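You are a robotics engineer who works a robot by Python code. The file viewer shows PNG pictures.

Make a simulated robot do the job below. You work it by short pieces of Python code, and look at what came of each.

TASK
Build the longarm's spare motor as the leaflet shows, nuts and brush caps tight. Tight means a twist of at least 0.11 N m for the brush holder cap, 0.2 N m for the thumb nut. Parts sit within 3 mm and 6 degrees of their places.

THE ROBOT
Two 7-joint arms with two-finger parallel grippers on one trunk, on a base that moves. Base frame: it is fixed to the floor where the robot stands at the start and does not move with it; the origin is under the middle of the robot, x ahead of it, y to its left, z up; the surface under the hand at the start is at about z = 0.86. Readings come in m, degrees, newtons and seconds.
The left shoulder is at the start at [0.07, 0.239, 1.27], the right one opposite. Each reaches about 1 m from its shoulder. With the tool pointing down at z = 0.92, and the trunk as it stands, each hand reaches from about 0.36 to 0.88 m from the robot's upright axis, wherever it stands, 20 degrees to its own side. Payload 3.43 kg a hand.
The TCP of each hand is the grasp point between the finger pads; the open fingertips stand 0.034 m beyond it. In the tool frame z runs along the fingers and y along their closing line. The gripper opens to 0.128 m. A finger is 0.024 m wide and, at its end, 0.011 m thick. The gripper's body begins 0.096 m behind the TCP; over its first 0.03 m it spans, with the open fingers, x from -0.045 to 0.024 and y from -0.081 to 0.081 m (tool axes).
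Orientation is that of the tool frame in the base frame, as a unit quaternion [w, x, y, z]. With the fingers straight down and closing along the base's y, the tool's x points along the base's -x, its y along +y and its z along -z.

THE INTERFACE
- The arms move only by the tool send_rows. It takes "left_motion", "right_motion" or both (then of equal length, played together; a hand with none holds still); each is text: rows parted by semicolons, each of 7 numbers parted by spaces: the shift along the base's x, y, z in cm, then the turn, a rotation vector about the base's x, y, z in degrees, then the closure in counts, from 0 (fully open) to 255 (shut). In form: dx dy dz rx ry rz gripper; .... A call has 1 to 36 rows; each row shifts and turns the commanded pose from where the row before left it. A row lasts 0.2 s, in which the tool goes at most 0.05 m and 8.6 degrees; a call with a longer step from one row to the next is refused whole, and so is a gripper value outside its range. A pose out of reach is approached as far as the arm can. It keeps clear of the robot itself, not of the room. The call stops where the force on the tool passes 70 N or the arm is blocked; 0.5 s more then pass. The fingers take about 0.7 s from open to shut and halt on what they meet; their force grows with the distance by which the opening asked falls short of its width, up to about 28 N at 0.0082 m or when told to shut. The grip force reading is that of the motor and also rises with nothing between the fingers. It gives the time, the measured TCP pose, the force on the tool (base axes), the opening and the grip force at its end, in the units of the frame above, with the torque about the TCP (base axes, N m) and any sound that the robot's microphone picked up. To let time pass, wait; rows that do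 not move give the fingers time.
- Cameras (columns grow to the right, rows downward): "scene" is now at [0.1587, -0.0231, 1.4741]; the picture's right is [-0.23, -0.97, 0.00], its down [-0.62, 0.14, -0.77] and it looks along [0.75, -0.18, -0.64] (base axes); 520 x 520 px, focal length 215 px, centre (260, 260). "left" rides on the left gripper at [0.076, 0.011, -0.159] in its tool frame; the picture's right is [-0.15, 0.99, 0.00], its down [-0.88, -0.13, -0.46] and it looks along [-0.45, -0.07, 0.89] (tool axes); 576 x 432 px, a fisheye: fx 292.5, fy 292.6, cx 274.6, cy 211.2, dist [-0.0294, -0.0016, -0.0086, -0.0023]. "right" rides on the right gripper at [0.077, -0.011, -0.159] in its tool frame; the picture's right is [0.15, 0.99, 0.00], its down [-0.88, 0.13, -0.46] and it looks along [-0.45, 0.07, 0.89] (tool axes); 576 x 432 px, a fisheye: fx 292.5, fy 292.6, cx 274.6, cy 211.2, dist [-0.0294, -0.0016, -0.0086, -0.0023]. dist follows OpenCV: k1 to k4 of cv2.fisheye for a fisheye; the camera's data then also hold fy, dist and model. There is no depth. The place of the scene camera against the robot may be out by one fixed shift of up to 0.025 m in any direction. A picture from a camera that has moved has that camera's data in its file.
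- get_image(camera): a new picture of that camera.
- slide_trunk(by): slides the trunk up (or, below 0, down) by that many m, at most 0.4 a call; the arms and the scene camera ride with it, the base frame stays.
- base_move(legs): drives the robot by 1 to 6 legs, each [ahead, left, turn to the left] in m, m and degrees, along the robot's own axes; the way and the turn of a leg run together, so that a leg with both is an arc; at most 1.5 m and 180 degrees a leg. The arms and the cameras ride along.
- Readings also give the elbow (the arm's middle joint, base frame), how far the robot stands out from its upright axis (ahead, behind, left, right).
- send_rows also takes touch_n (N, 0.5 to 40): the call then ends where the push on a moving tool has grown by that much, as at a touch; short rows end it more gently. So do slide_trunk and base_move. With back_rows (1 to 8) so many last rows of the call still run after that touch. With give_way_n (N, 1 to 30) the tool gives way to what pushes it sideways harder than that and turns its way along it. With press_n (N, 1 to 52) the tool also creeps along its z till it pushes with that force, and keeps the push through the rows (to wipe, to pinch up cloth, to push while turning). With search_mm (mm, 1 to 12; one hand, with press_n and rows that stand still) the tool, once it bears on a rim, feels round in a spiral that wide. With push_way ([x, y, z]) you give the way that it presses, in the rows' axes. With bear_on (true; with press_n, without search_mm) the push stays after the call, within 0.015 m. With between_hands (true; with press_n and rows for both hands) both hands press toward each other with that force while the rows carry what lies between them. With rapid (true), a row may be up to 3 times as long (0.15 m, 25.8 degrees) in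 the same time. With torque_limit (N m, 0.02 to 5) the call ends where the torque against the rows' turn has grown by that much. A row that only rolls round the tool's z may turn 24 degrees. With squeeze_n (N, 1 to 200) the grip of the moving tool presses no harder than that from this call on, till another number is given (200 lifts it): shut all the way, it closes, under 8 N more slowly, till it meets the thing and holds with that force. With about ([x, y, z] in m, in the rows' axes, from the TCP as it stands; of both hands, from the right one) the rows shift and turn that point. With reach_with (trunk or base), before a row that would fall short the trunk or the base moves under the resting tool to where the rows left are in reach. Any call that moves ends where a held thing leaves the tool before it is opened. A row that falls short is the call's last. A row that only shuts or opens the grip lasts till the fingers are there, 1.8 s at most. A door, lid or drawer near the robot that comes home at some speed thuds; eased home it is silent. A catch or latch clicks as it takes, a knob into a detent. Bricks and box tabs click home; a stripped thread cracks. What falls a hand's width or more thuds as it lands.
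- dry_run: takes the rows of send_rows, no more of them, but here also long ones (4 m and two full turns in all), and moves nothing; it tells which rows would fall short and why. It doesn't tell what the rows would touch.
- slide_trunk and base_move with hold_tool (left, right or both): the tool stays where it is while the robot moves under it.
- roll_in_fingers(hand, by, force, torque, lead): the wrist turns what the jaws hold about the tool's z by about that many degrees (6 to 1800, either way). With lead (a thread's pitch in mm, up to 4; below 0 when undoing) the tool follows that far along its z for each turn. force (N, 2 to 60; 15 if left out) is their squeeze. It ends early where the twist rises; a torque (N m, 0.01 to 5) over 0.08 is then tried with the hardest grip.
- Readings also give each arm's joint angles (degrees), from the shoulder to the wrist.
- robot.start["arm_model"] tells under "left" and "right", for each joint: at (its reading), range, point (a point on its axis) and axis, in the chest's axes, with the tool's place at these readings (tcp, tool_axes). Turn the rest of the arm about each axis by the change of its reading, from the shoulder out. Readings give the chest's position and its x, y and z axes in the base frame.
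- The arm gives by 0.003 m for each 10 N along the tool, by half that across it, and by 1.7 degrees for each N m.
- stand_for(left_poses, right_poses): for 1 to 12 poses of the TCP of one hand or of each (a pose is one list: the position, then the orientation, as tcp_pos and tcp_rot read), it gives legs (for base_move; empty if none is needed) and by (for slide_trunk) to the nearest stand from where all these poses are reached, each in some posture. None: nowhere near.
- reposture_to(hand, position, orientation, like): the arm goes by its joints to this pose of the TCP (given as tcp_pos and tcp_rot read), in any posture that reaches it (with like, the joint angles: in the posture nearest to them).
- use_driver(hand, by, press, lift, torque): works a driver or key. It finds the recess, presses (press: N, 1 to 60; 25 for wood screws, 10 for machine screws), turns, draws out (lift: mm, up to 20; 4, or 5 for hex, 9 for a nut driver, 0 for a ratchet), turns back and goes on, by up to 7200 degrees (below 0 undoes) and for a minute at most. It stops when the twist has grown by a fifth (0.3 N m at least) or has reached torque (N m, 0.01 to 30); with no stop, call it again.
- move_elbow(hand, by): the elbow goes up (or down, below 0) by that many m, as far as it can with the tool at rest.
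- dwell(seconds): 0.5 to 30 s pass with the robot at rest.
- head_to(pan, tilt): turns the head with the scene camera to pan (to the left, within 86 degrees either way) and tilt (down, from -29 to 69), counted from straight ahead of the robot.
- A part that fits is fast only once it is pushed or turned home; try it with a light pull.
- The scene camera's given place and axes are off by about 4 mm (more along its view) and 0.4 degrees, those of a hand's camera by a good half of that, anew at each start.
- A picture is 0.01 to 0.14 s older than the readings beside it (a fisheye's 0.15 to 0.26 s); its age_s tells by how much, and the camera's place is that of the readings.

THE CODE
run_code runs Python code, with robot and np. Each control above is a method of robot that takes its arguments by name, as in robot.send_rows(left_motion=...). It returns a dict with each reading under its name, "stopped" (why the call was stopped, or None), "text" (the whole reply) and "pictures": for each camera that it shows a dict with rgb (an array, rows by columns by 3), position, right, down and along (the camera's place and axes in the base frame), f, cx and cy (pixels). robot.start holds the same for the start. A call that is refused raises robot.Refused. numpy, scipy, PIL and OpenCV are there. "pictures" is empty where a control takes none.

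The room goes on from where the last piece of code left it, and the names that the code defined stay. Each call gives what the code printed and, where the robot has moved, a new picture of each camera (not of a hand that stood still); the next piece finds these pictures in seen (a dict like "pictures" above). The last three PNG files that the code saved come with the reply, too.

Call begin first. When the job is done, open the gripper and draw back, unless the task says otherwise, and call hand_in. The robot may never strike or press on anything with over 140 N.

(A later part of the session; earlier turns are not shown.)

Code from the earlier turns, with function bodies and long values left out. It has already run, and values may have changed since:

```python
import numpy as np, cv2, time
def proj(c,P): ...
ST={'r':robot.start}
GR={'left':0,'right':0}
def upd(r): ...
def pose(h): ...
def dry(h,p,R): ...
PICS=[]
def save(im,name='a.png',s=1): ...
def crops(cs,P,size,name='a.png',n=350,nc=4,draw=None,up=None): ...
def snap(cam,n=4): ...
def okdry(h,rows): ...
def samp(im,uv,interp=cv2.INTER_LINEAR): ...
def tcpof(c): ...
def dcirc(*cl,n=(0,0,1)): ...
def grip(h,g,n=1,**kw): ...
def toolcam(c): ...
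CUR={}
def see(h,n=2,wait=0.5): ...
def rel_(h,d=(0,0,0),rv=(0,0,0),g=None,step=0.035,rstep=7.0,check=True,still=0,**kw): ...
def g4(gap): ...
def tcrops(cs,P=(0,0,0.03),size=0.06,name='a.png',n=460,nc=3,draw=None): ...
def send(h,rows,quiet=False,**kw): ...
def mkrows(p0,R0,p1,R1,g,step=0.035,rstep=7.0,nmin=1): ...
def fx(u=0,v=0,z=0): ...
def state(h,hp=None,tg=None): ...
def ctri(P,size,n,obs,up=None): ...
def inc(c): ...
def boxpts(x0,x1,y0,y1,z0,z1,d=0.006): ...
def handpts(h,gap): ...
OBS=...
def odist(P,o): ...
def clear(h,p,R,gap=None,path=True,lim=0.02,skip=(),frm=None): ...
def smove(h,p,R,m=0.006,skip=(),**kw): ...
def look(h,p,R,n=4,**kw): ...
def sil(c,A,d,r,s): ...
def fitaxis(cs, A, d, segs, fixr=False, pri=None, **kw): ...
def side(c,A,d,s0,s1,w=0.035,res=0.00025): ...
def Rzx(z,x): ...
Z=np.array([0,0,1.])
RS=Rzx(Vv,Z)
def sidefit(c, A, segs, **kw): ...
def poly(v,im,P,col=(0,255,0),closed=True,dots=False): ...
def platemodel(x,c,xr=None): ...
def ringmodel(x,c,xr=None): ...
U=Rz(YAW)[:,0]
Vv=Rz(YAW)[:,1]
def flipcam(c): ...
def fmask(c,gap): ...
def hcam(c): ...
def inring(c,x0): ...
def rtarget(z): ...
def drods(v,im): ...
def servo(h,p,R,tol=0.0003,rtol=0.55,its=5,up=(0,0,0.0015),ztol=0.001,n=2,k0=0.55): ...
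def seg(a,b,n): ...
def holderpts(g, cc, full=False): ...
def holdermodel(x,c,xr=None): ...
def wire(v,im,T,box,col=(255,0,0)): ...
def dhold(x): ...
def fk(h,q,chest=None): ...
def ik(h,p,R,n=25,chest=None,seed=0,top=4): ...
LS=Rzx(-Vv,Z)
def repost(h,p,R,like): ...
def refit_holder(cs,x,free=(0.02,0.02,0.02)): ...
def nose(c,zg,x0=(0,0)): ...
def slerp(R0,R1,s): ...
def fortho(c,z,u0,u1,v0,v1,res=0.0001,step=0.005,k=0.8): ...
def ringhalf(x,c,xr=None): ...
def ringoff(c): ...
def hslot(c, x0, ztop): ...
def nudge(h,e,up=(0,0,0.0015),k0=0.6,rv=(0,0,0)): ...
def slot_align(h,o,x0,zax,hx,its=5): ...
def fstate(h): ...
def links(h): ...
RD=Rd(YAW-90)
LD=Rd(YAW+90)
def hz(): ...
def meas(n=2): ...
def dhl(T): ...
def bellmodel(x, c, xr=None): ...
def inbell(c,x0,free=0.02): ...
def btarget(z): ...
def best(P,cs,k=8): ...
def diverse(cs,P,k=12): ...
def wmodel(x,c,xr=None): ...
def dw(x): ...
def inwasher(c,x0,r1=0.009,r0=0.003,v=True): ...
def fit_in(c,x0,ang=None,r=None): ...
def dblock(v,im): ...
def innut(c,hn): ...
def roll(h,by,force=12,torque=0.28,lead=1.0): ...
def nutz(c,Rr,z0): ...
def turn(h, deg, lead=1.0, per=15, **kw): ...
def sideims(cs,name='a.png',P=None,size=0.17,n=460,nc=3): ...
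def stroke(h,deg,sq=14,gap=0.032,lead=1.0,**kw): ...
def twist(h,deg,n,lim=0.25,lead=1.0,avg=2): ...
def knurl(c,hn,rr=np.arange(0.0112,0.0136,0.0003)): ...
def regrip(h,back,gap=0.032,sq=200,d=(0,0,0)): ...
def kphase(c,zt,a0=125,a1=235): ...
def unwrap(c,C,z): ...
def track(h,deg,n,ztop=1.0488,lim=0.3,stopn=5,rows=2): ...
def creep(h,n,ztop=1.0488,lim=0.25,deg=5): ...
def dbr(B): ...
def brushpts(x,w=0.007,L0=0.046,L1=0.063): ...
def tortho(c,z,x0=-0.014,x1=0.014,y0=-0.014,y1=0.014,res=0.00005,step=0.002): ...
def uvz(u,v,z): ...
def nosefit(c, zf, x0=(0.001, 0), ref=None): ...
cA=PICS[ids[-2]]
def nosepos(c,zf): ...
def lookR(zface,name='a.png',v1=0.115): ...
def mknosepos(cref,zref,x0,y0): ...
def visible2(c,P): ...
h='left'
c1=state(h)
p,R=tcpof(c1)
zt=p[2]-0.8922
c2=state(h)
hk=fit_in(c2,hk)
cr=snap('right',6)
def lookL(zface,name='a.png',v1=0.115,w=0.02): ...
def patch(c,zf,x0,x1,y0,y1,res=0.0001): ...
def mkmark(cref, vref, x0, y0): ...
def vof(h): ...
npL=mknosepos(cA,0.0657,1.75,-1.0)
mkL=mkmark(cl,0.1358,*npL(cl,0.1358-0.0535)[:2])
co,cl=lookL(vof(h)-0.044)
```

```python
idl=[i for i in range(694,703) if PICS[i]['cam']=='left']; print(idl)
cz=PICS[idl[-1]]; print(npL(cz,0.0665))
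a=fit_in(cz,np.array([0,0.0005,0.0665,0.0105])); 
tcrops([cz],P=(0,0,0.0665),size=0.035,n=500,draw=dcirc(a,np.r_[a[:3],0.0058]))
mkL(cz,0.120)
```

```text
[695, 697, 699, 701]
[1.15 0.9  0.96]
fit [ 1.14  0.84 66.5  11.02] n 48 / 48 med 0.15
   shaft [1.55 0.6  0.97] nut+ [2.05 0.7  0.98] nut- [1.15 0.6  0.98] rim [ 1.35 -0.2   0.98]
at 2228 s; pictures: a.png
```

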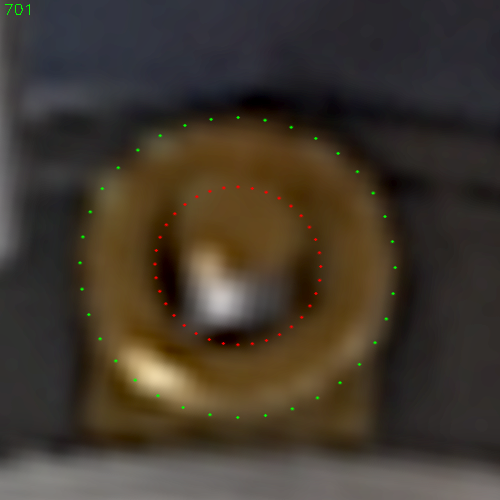

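```python
r=rel_(h,uvz(0,-0.002,0.0005),step=0.001,touch_n=2)
r=rel_(h,uvz(0,-0.005,0),step=0.001,touch_n=2)
co,cl=lookL(vof(h)-0.044); mkL(cl,vof(h))
```

```text
left t=2229.3 p=[ 0.5705 -0.1163  1.0163] F=[-0.9  0.4 -0.1] T=[ 0.02  0.03 -0.02] gap=0.0302 gf=10.6 stop=None
left t=2230.7 p=[ 0.5701 -0.1226  1.0156] F=[0.8 0.1 0.6] T=[ 0.01 -0.01  0.  ] gap=0.0302 gf=11.3 stop=None
  uvz [   1.6   92.7 1015.6] F uvz [-0.  -0.  -0.5] T [0.04, 0.0, -0.01] gap 0.0302 gf 10.3
   shaft [0.65 0.8  0.97] nut+ [0.55 1.   0.97] nut- [0.55 1.   0.97] rim [0.65 0.9  0.97]
at 2232 s; pictures: scene, left, a.png
```

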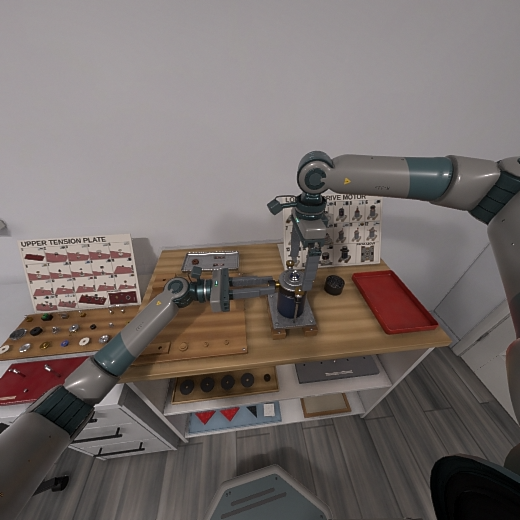

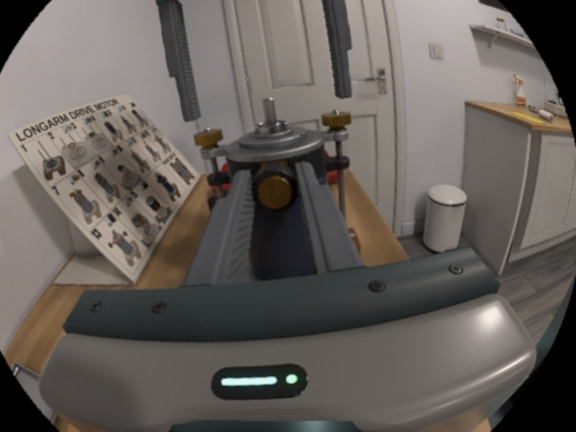

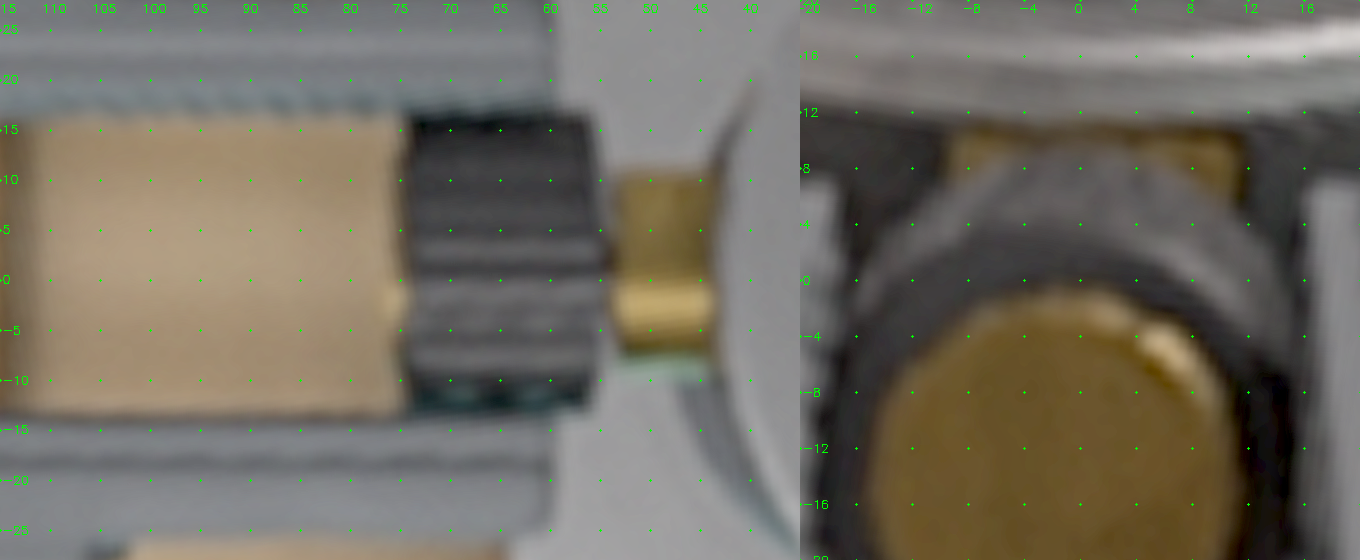

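```python
r=rel_(h,uvz(-0.0004,-0.001,0),step=0.001,touch_n=3)
r=rel_(h,uvz(0,-0.011,0),step=0.001,touch_n=3)
co,cl=lookL(vof(h)-0.044); mkL(cl,vof(h)); print(fit_in(cl,hk))
```

```text
left t=2233.2 p=[ 0.5693 -0.1226  1.0159] F=[-0.4 -0.1 -0.5] T=[-0.02  0.    0.01] gap=0.0302 gf=10.5 stop=None
left t=2234.6 p=[ 0.5698 -0.1236  1.0169] F=[-0.8  2.2  0.4] T=[ 0.   -0.01  0.03] gap=0.0302 gf=9.8 stop=stopped in row 4 (left hand): the force on the tool changed by as much as was asked; the commanded pose 
  uvz [   1.5   91.8 1016.8] F uvz [-0.3  1.6  0.2] T [-0.03, 0.02, 0.0] gap 0.0302 gf 9.9
   shaft [0.25 0.2  0.96] nut+ [0.15 0.7  0.97] nut- [0.05 0.2  0.97] rim [0.25 1.2  0.96]
fit [-0.78  0.29 16.67 11.45] n 48 / 48 med 0.24
[-0.0008  0.0003  0.0167  0.0114]
at 2236 s; pictures: scene, left, a.png
```

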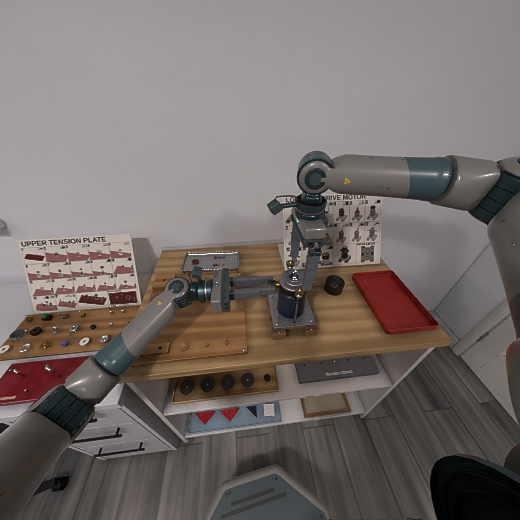

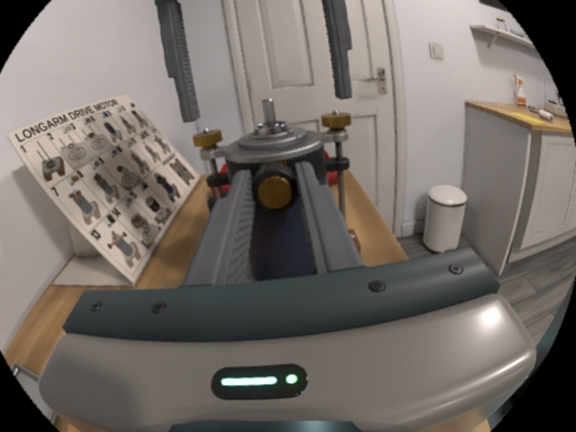

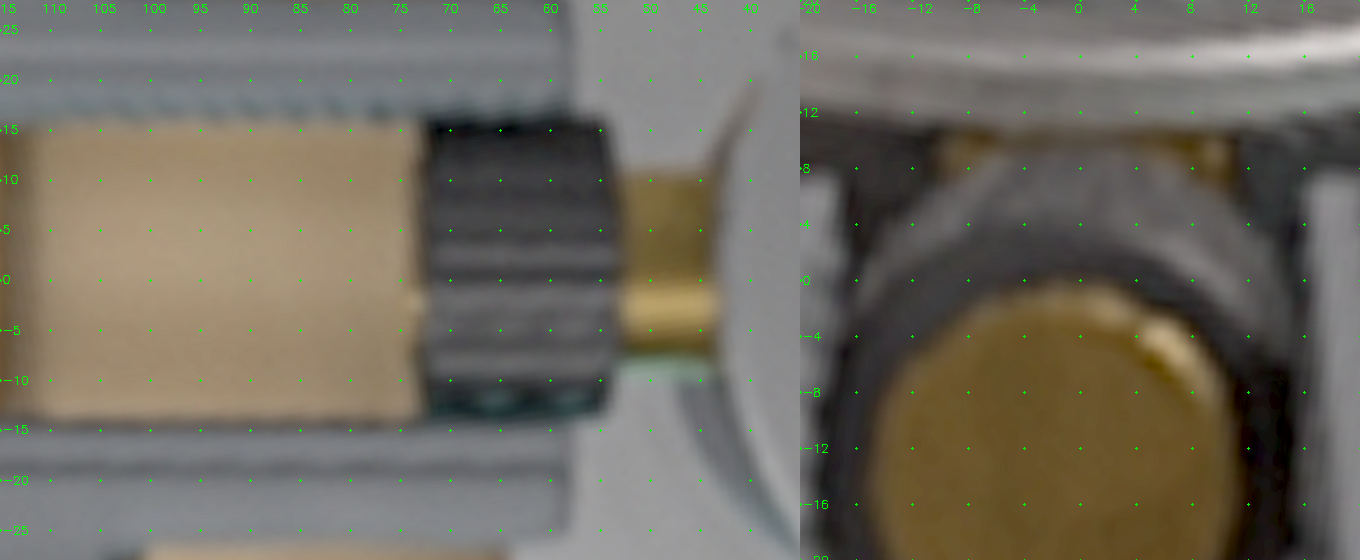

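```python
n_=len(PICS) if isinstance(PICS,list) else max(PICS)+1
idl=[i for i in range(729,n_) if PICS[i]['cam']=='left']; print(idl)
for i in idl: fit_in(PICS[i],hk)
tcrops([PICS[i] for i in idl],P=(0,0,0.025),size=0.05,draw=dcirc(hk,np.r_[hk[:2],hk[2]+0.02,0.0155],np.r_[hk[:2],hk[2]+0.001,0.0155]))
```

```text
[729, 732, 734, 736, 738]
fit [ 0.08  0.29 16.67 11.14] n 48 / 48 med 0.16
fit [-0.79  0.3  16.67 11.46] n 48 / 48 med 0.26
fit [-0.81  0.29 16.67 11.45] n 48 / 48 med 0.26
fit [-0.78  0.29 16.67 11.44] n 48 / 48 med 0.26
fit [-0.78  0.29 16.67 11.45] n 48 / 48 med 0.24
at 2236 s; pictures: a.png
```

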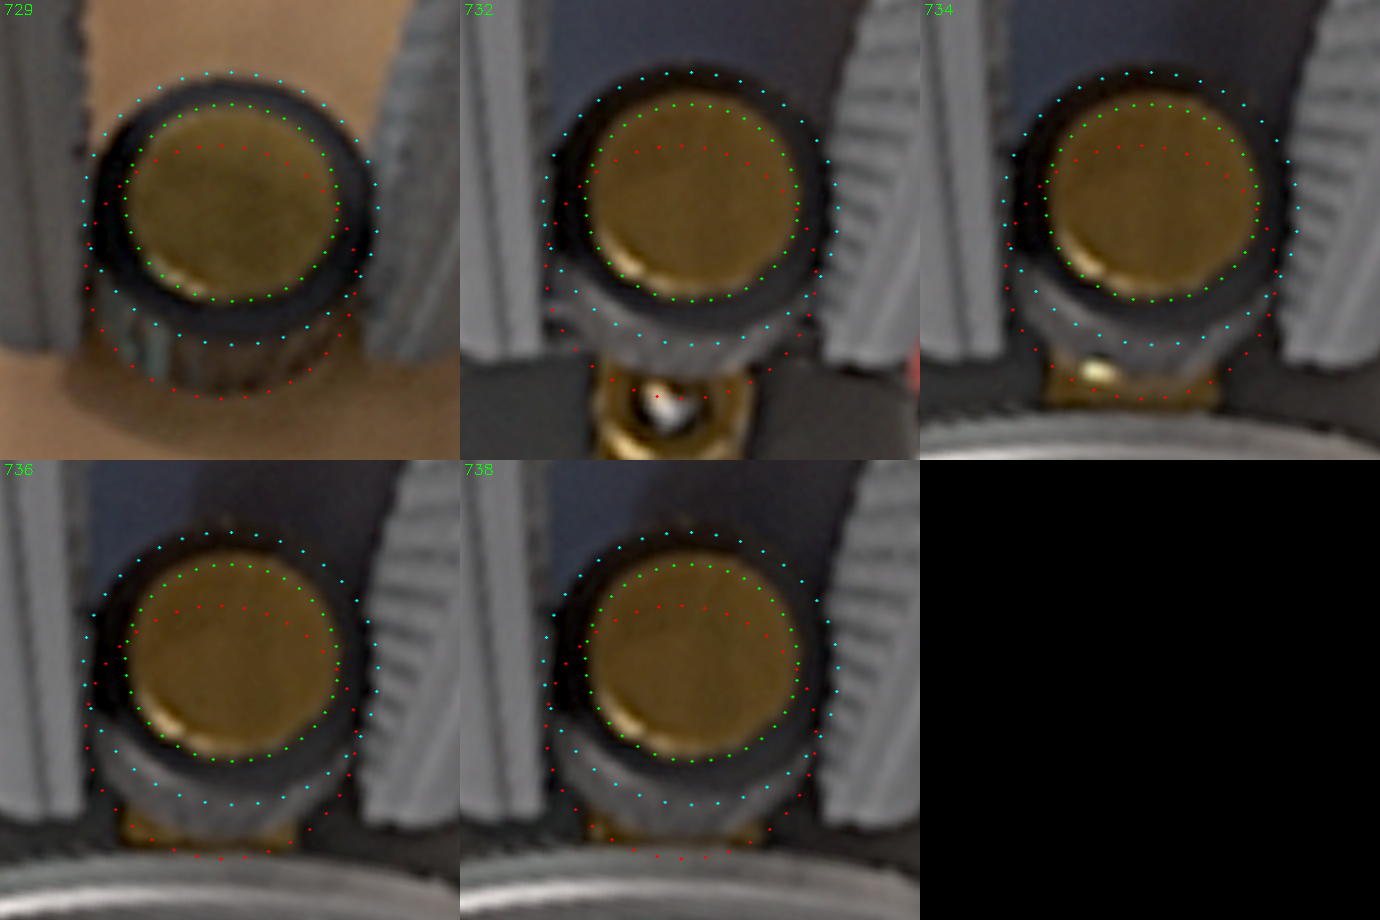

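```python
rel_(h,uvz(0,0.003,0),step=0.0015)
ab=-Vv*0.037-Z*0.0022
send(h,[list(uvz(-0.0001,0,0.001)*100)+list(-U*1.1)+[255]]*2,about=[float(a) for a in ab])
co,cl=lookL(vof(h)-0.044,'b.png'); mkL(cl,vof(h)); print(fit_in(cl,hk)); print(pose(h)[1]@[0,0,1])
```

```text
left t=2237.3 p=[ 0.5689 -0.1206  1.0162] F=[0.5 0.6 0.2] T=[-0.01  0.02  0.  ] gap=0.0302 gf=10.4 stop=None
left t=2238.2 p=[ 0.5703 -0.1213  1.0169] F=[ 0.6 -0.2 -0.1] T=[-0.01  0.   -0.02] gap=0.0302 gf=10.1 stop=None
  uvz [   1.9   94.6 1017.4] F uvz [ 0.1 -0.   0.1] T [-0.02, 0.0, 0.03] gap 0.0302 gf 10.9
   shaft [-3.65  0.    0.95] nut+ [-3.65  0.2   0.97] nut- [-3.65  0.    0.96] rim [-2.55  0.9   0.96]
fit [-0.76  0.32 16.67 11.43] n 48 / 48 med 0.3
[-0.0008  0.0003  0.0167  0.0114]
[-0.1208 -0.992   0.0371]
at 2240 s; pictures: scene, left, b.png
```

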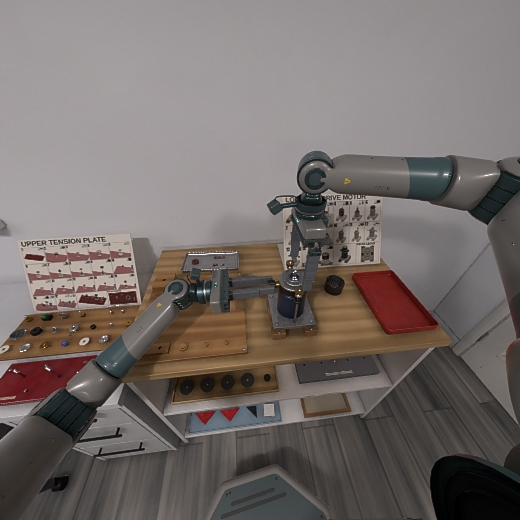

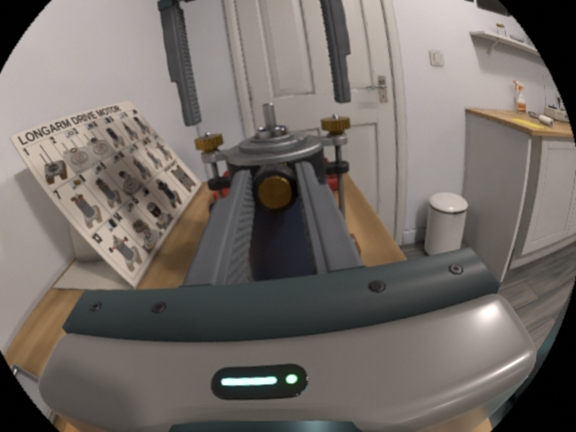

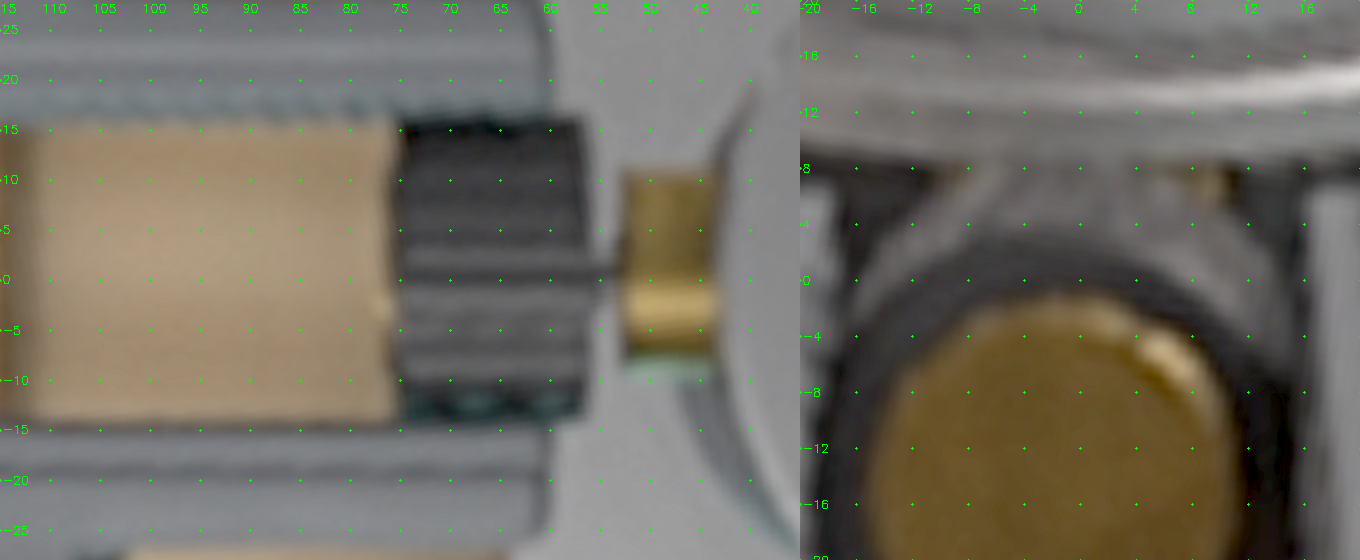

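```python
r=rel_(h,uvz(0,-0.013,0),step=0.001,touch_n=3)
co,cl=lookL(vof(h)-0.044); mkL(cl,vof(h)); print(fit_in(cl,hk))
```

```text
left t=2243.1 p=[ 0.5689 -0.1306  1.0169] F=[-0.8  0.8  0.2] T=[-0.05 -0.01 -0.05] gap=0.0302 gf=10.7 stop=stopped in row 13 (left hand): the force on the tool changed by as much as was asked; the commanded pos
  uvz [   1.4   84.7 1016.9] F uvz [-0.8  1.4  0. ] T [-0.03, 0.01, 0.0] gap 0.0302 gf 10.6
   shaft [-2.95  0.2   0.97] nut+ [-2.75  0.2   0.97] nut- [-3.15  0.5   0.97] rim [-1.25  3.4   0.93]
fit [-1.11  0.14 16.67 11.19] n 45 / 48 med 0.16
[-0.0011  0.0001  0.0167  0.0112]
at 2245 s; pictures: scene, left, a.png
```

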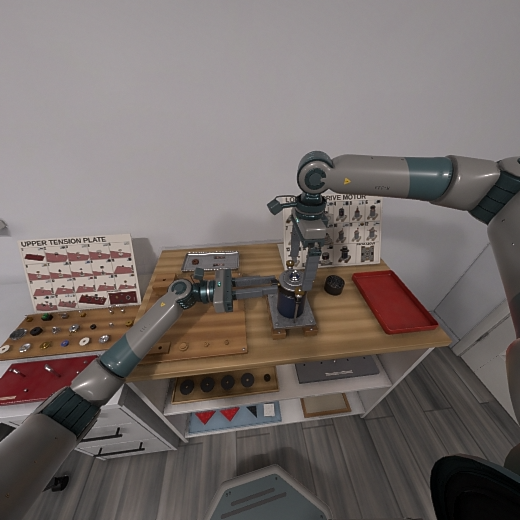

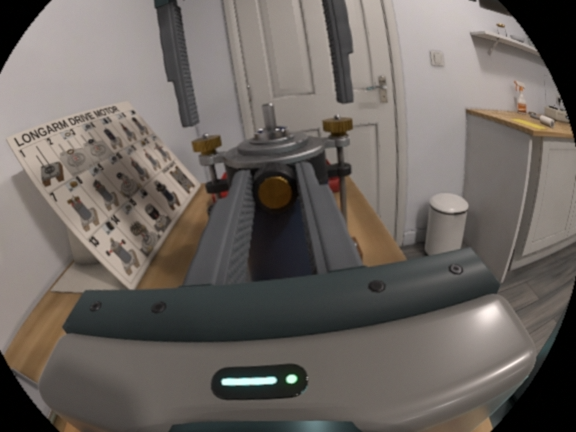

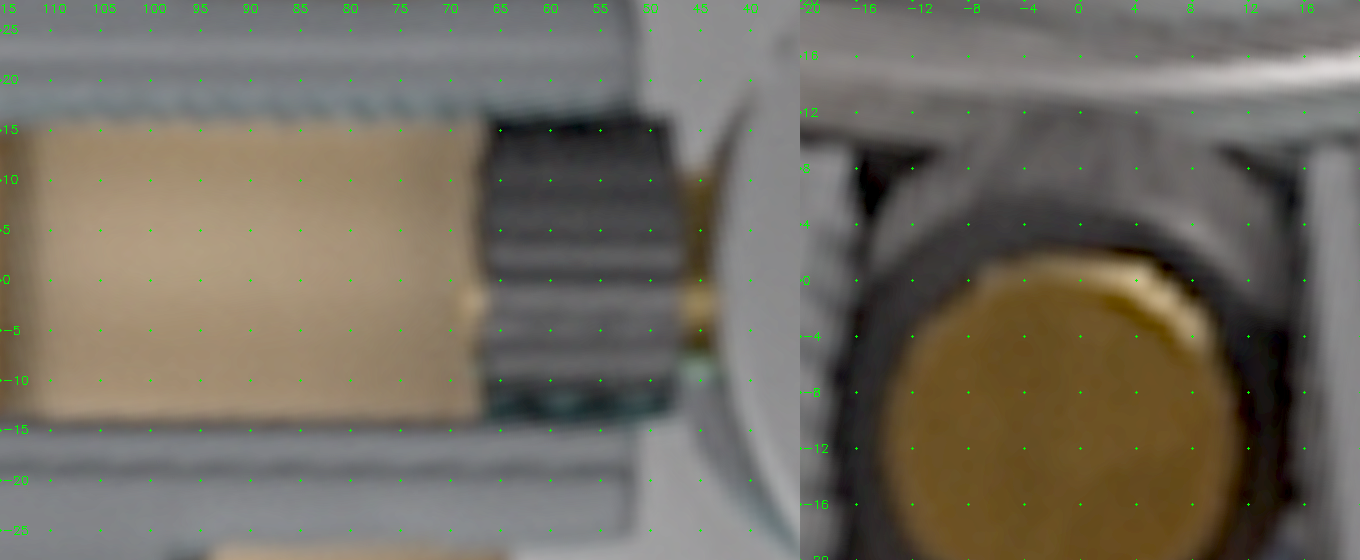

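```python
print(ST['r']['left_joint angles'])
ab=pose(h)[1]@np.array([-0.0017,0.0002,0.027])
rows=[[0,0,0]+list(-Vv*5)+[255]]*16
okdry(h,rows)
r=send(h,rows,about=[float(a) for a in ab],press_n=3,push_way=[float(a) for a in -Vv],torque_limit=0.12)
co,cl=lookL(vof(h)-0.044); print(fit_in(cl,hk)); print(ST['r']['left_joint angles'])
```

```text
[39.7, 16.5, -49.8, 87.8, -57.7, 50.1, -75.6]
left t=2248.7 p=[ 0.5674 -0.1289  1.0161] F=[-0.8  3.1  0.1] T=[ 0.    0.02 -0.05] gap=0.0302 gf=10.9 stop=None
  uvz [  -0.3   86.2 1016.1] F uvz [-1.4  3.1  0.3] T [0.03, 0.02, -0.03] gap 0.0302 gf 10.4
fit [-0.91  0.05 16.67 11.41] n 48 / 48 med 0.19
[-0.0009  0.      0.0167  0.0114]
[35.7, 10.8, -39.1, 86.4, -68.9, 61.3, -149.9]
at 2251 s; pictures: scene, left, a.png
```

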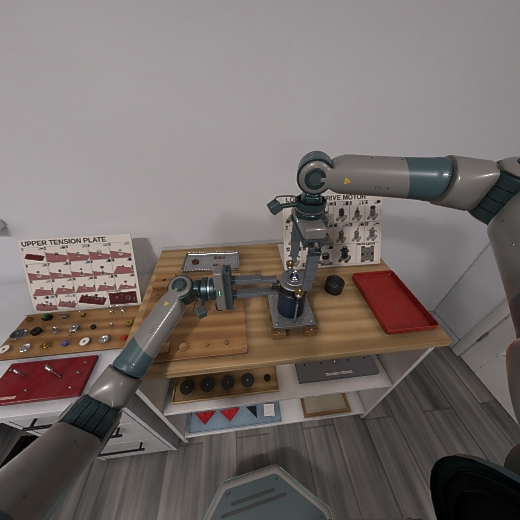

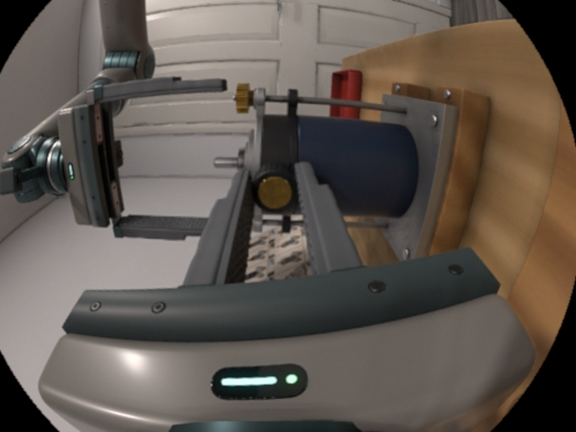

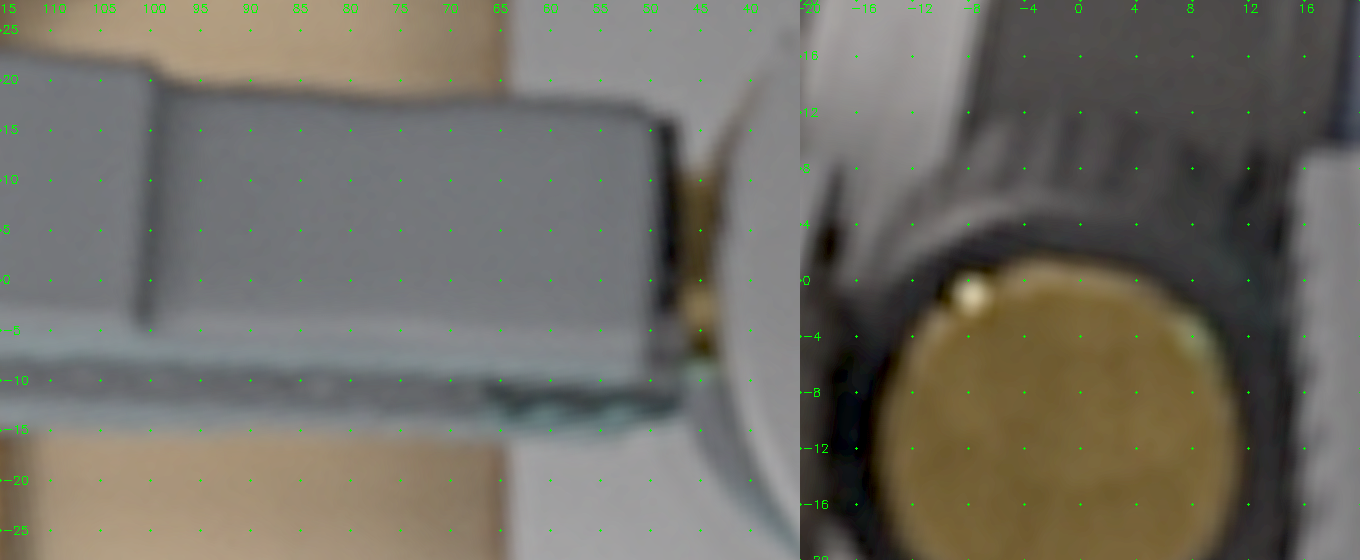

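```python
rel_(h,uvz(0,0.0012,0),step=0.0006); fstate(h)
rel_(h,uvz(0,0.0012,0),step=0.0006); fstate(h)
co,cl=lookL(vof(h)-0.044); print(fit_in(cl,hk))
```

```text
left t=2251.2 p=[ 0.5673 -0.1289  1.016 ] F=[1.3 0.1 0.5] T=[-0.05  0.03  0.06] gap=0.0302 gf=10.7 stop=None
  uvz [  -0.8   86.3 1016. ] F uvz [-0.  -0.4  0.2] T [-0.05, 0.08, 0.02] gap 0.0302 gf 11.1
left t=2252.6 p=[ 0.5674 -0.1295  1.0162] F=[-0.6  0.5  0.9] T=[-0.05 -0.01  0.02] gap=0.0302 gf=11.0 stop=None
  uvz [  -0.1   85.7 1016.2] F uvz [-0.8 -1.1  0.7] T [-0.02, 0.01, 0.0] gap 0.0302 gf 10.3
  uvz [  -0.    85.7 1016.2] F uvz [-0.7 -1.1  0.5] T [-0.02, 0.04, -0.05] gap 0.0302 gf 10.7
fit [-0.91  0.03 16.67 11.4 ] n 48 / 48 med 0.17
[-0.0009  0.      0.0167  0.0114]
at 2255 s; pictures: scene, a.png
```

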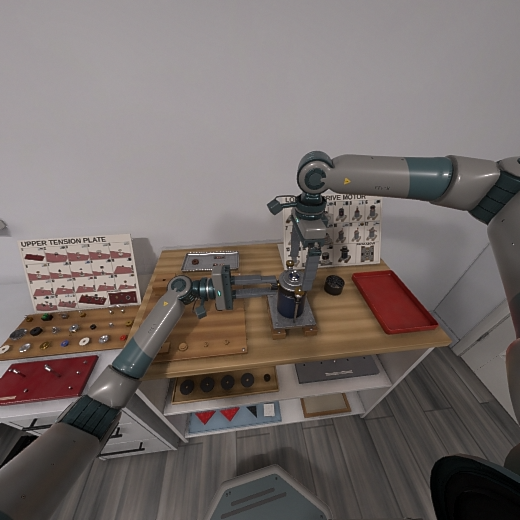

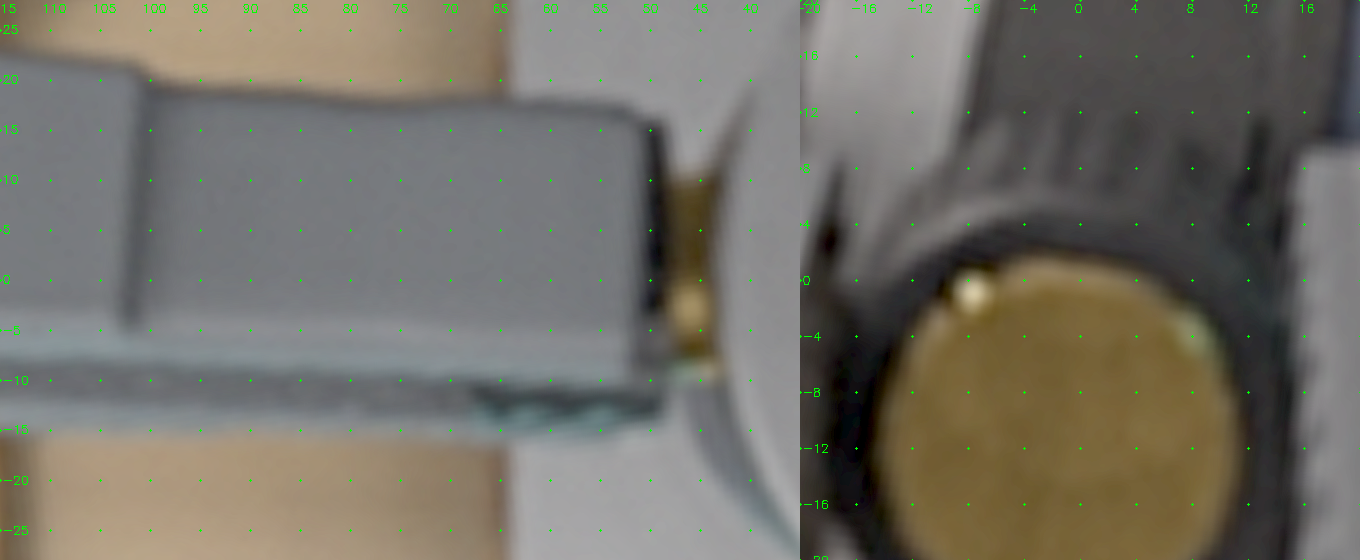

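```python
import inspect
co,cl=lookL(0.0167)
print(pose('left'), ST['r']['left_joint angles'])
from scipy.spatial.transform import Rotation as Rot
print(np.degrees(Rot.from_matrix(LS.T@pose('left')[1]).as_rotvec()))
save(np.hstack([co['rgb'],cl['rgb']]),'b.png')
```

```text
uvz [   0.1   85.7 1016.2] F uvz [-0.4 -1.   0.6] T [-0.02, 0.02, -0.02] gap 0.0302 gf 10.8
(array([ 0.5677, -0.1294,  1.0162]), array([[-0.9702, -0.1763, -0.1661],
       [ 0.1651,  0.0205, -0.9861],
       [ 0.1773, -0.9841,  0.0092]])) [35.7, 11.0, -39.0, 86.5, -68.7, 61.4, -149.9]
[-1.7642  2.2243 79.7613]
at 2257 s; pictures: scene, a.png, b.png
```

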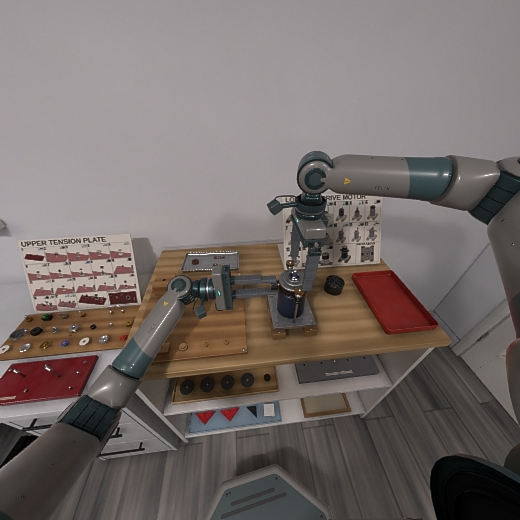

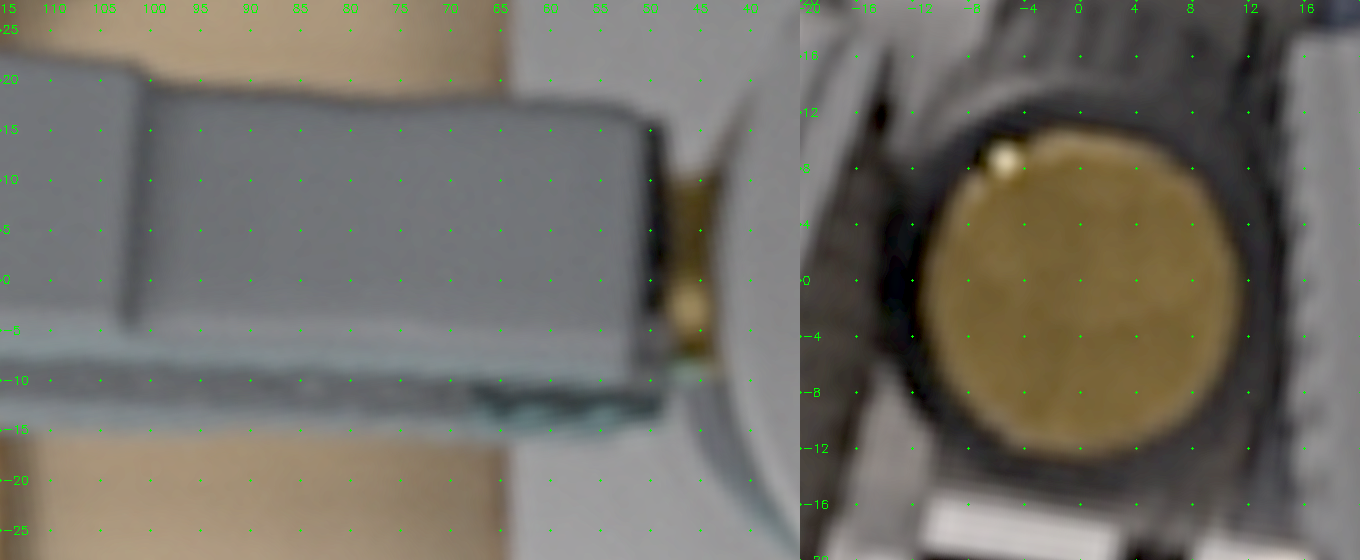

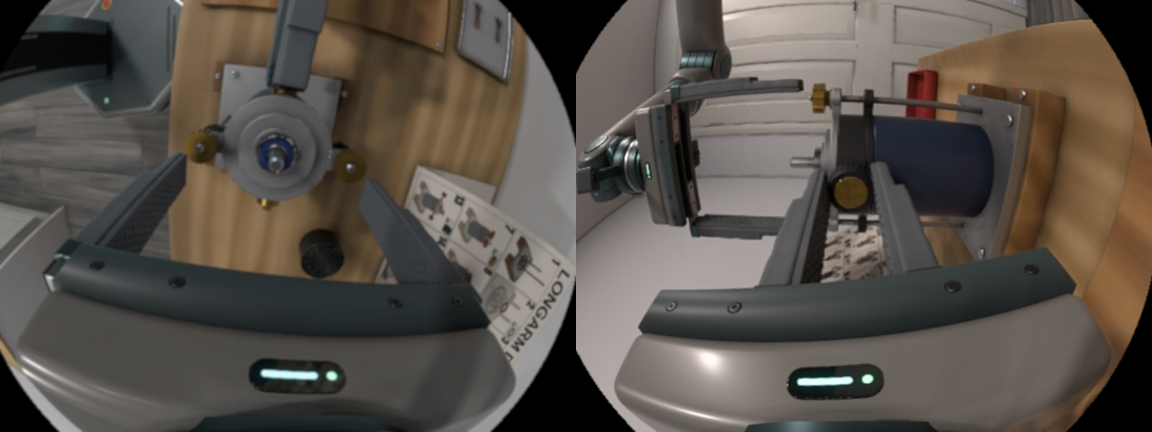

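```python
for i in range(3):
    r=send('left',[list(-Vv*0.08)+[0,0,0,255]],quiet=True); fstate('left')
co,cl=lookL(0.0167)
```

```text
uvz [   0.2   85.4 1016.6] F uvz [-1.   0.3 -1.8] T [0.11, 0.01, -0.05] gap 0.0302 gf 10.7
  uvz [   0.2   85.3 1016.6] F uvz [-0.8  0.6 -2.4] T [0.14, 0.06, -0.03] gap 0.0302 gf 10.6
  uvz [   2.    84.5 1016.5] F uvz [-0.7  2.5 -0.6] T [0.0, 0.01, -0.02] gap 0.0302 gf 10.8
  uvz [   2.    84.4 1016.5] F uvz [-0.9  2.6 -0.7] T [0.02, -0.03, -0.01] gap 0.0302 gf 11.1
at 2263 s; pictures: scene, a.png
```

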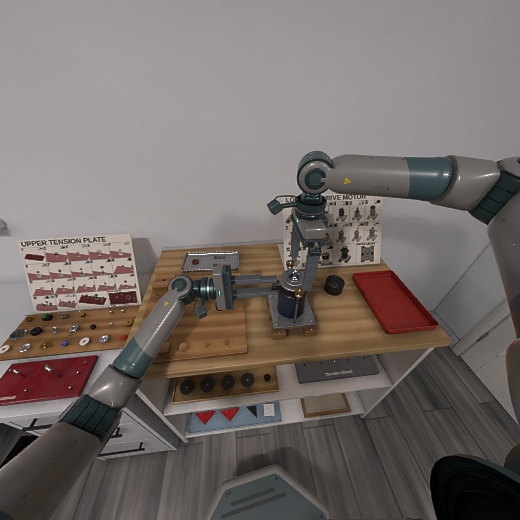

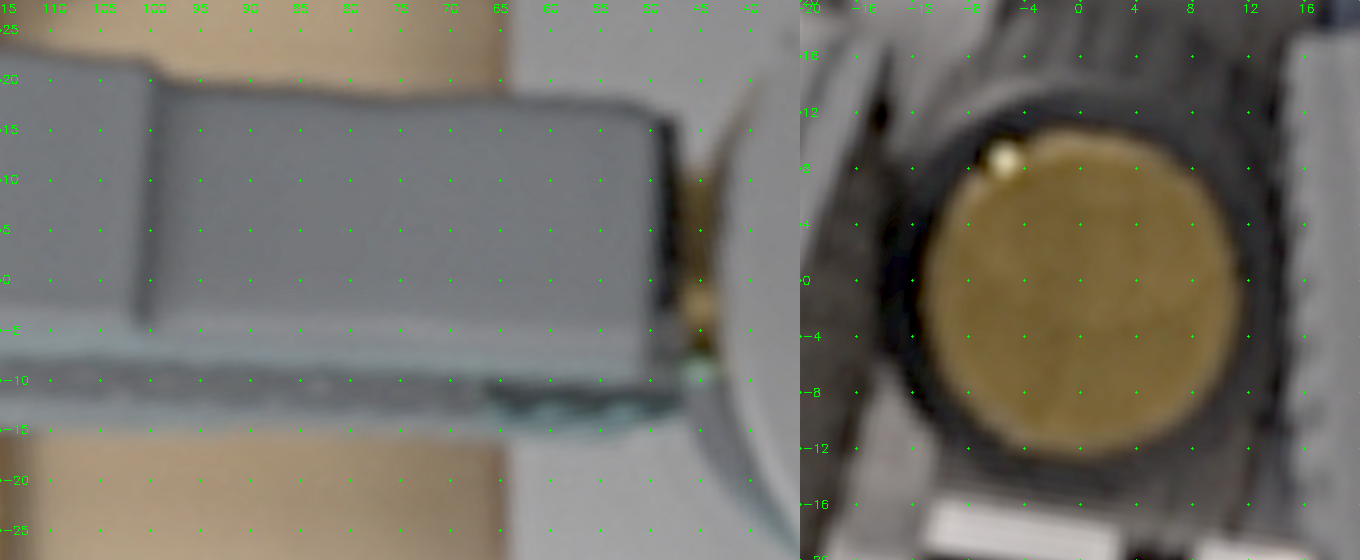

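```python
grip('left',g4(0.038),3,quiet=True)
co,cl=lookL(0.0167)
print(np.degrees(Rot.from_matrix(LS.T@pose('left')[1]).as_rotvec()))
```

```text
uvz [   0.8   83.8 1017. ] F uvz [-0.3  0.1  0.1] T [-0.03, -0.02, 0.02] gap 0.0383 gf 0.0
[-1.8559  2.0148 80.3161]
at 2266 s; pictures: scene, left, a.png
```

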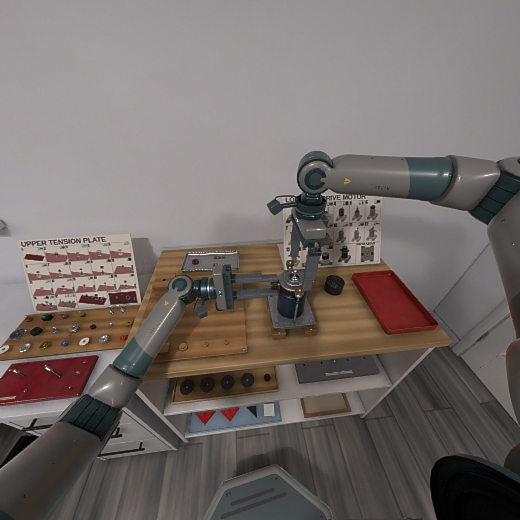

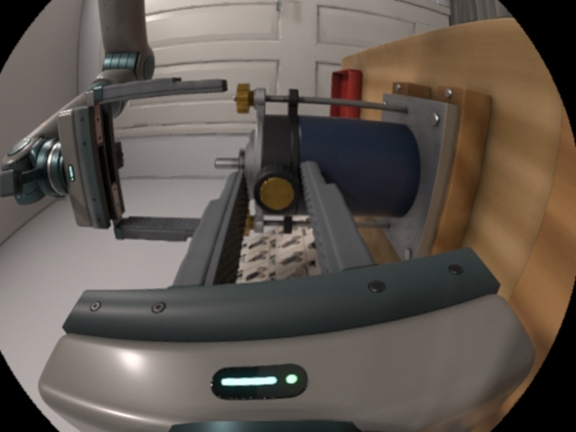

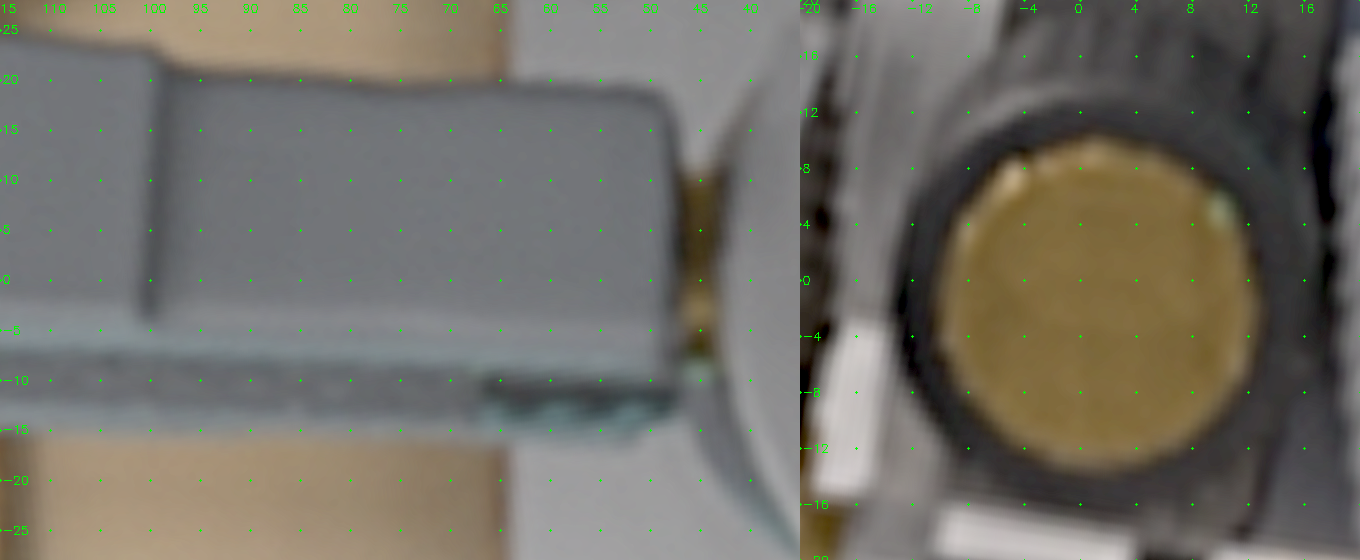

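```python
grip('left',g4(0.042),2,quiet=True)
CUR.pop('left',None)
p0,R0=pose('left')
rows=mkrows(p0,R0,fx(0.0008,0.0855,1.0162),LS,GR['left'],0.035,7.0)
okdry('left',rows); send('left',rows)
co,cl=lookL(0.0175)
print(np.degrees(Rot.from_matrix(LS.T@pose('left')[1]).as_rotvec()))
```

```text
left t=2269.9 p=[ 0.5685 -0.1305  1.0161] F=[-0.9 -0.2 -0.4] T=[-0.02  0.01  0.02] gap=0.0424 gf=0.1 stop=None
  uvz [   0.1   84.  1014.9] F uvz [ 0.1 -0.2  0.2] T [-0.01, -0.04, 0.0] gap 0.0424 gf 0.0
[ 0.0583 -0.0397 -0.2896]
at 2272 s; pictures: scene, left, a.png
```

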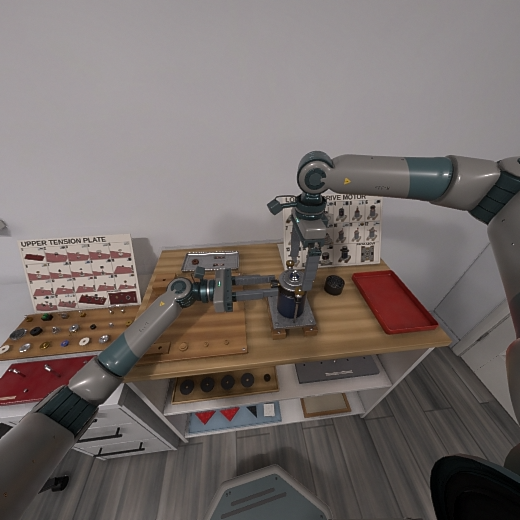

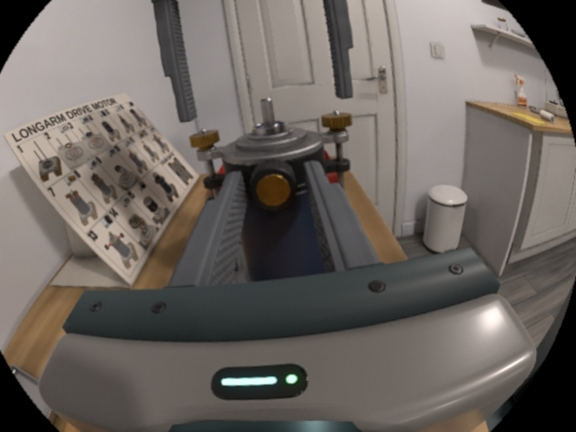

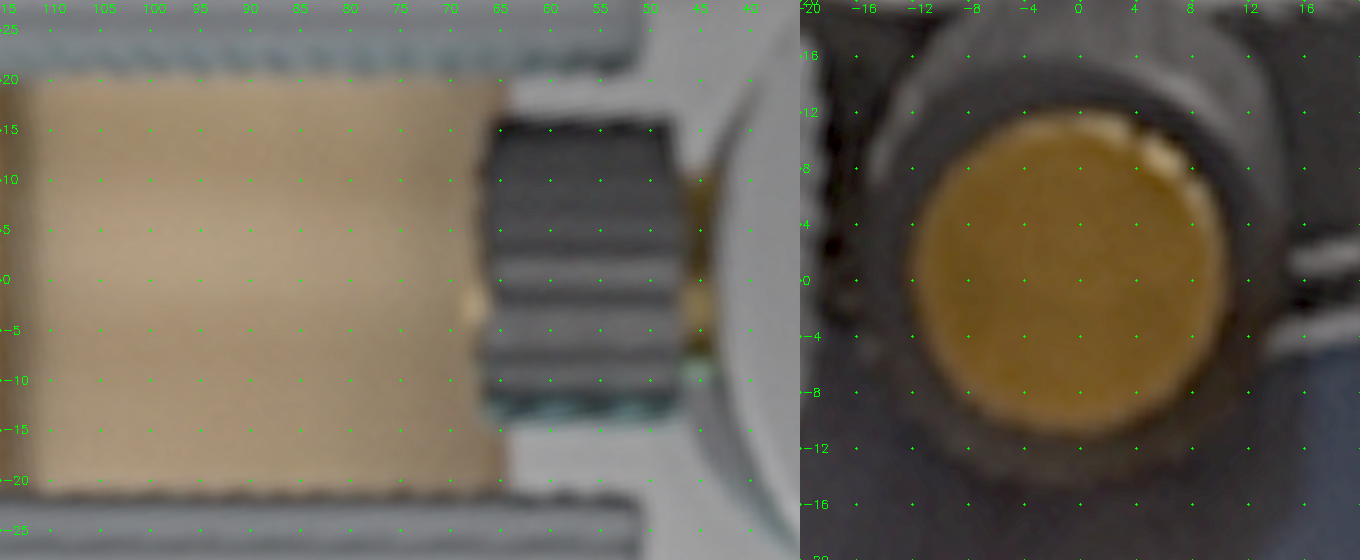

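```python
nudge('left',uvz(0.0008,0.0,0.0008)); fstate('left')
def rollang(h):
    R0=LS if h=='left' else RS
    return np.degrees(Rot.from_matrix(R0.T@pose(h)[1]).as_rotvec())
print(dry('left',[[0,0,0]+list(pose('left')[1][:,2]*-20)+[GR['left']]]*4) if False else '')
turn('left',-80,lead=0,per=20); fstate('left'); print(rollang('left'),ST['r']['left_joint angles'])
co,cl=lookL(0.0175)
```

```text
uvz [  -0.3   86.  1016.1] F uvz [ 0.2 -0.2 -0.2] T [0.02, -0.05, -0.04] gap 0.0424 gf 0.1

left t=2274.5 p=[ 0.5671 -0.1291  1.0162] F=[-0.4 -0.5 -0.9] T=[0.   0.01 0.02] gap=0.0424 gf=0.1 stop=None
  uvz [  -0.6   86.  1016. ] F uvz [ 0.3  0.2 -0. ] T [0.0, 0.01, -0.02] gap 0.0424 gf 0.1
[ -0.0414  -0.2079 -80.2508] [48.6, 21.9, -64.7, 89.0, -44.2, 40.8, -2.3]
  uvz [  -0.7   85.9 1016. ] F uvz [-0.   0.3 -0. ] T [-0.02, 0.04, -0.01] gap 0.0424 gf 0.0
at 2277 s; pictures: scene, left, a.png
```

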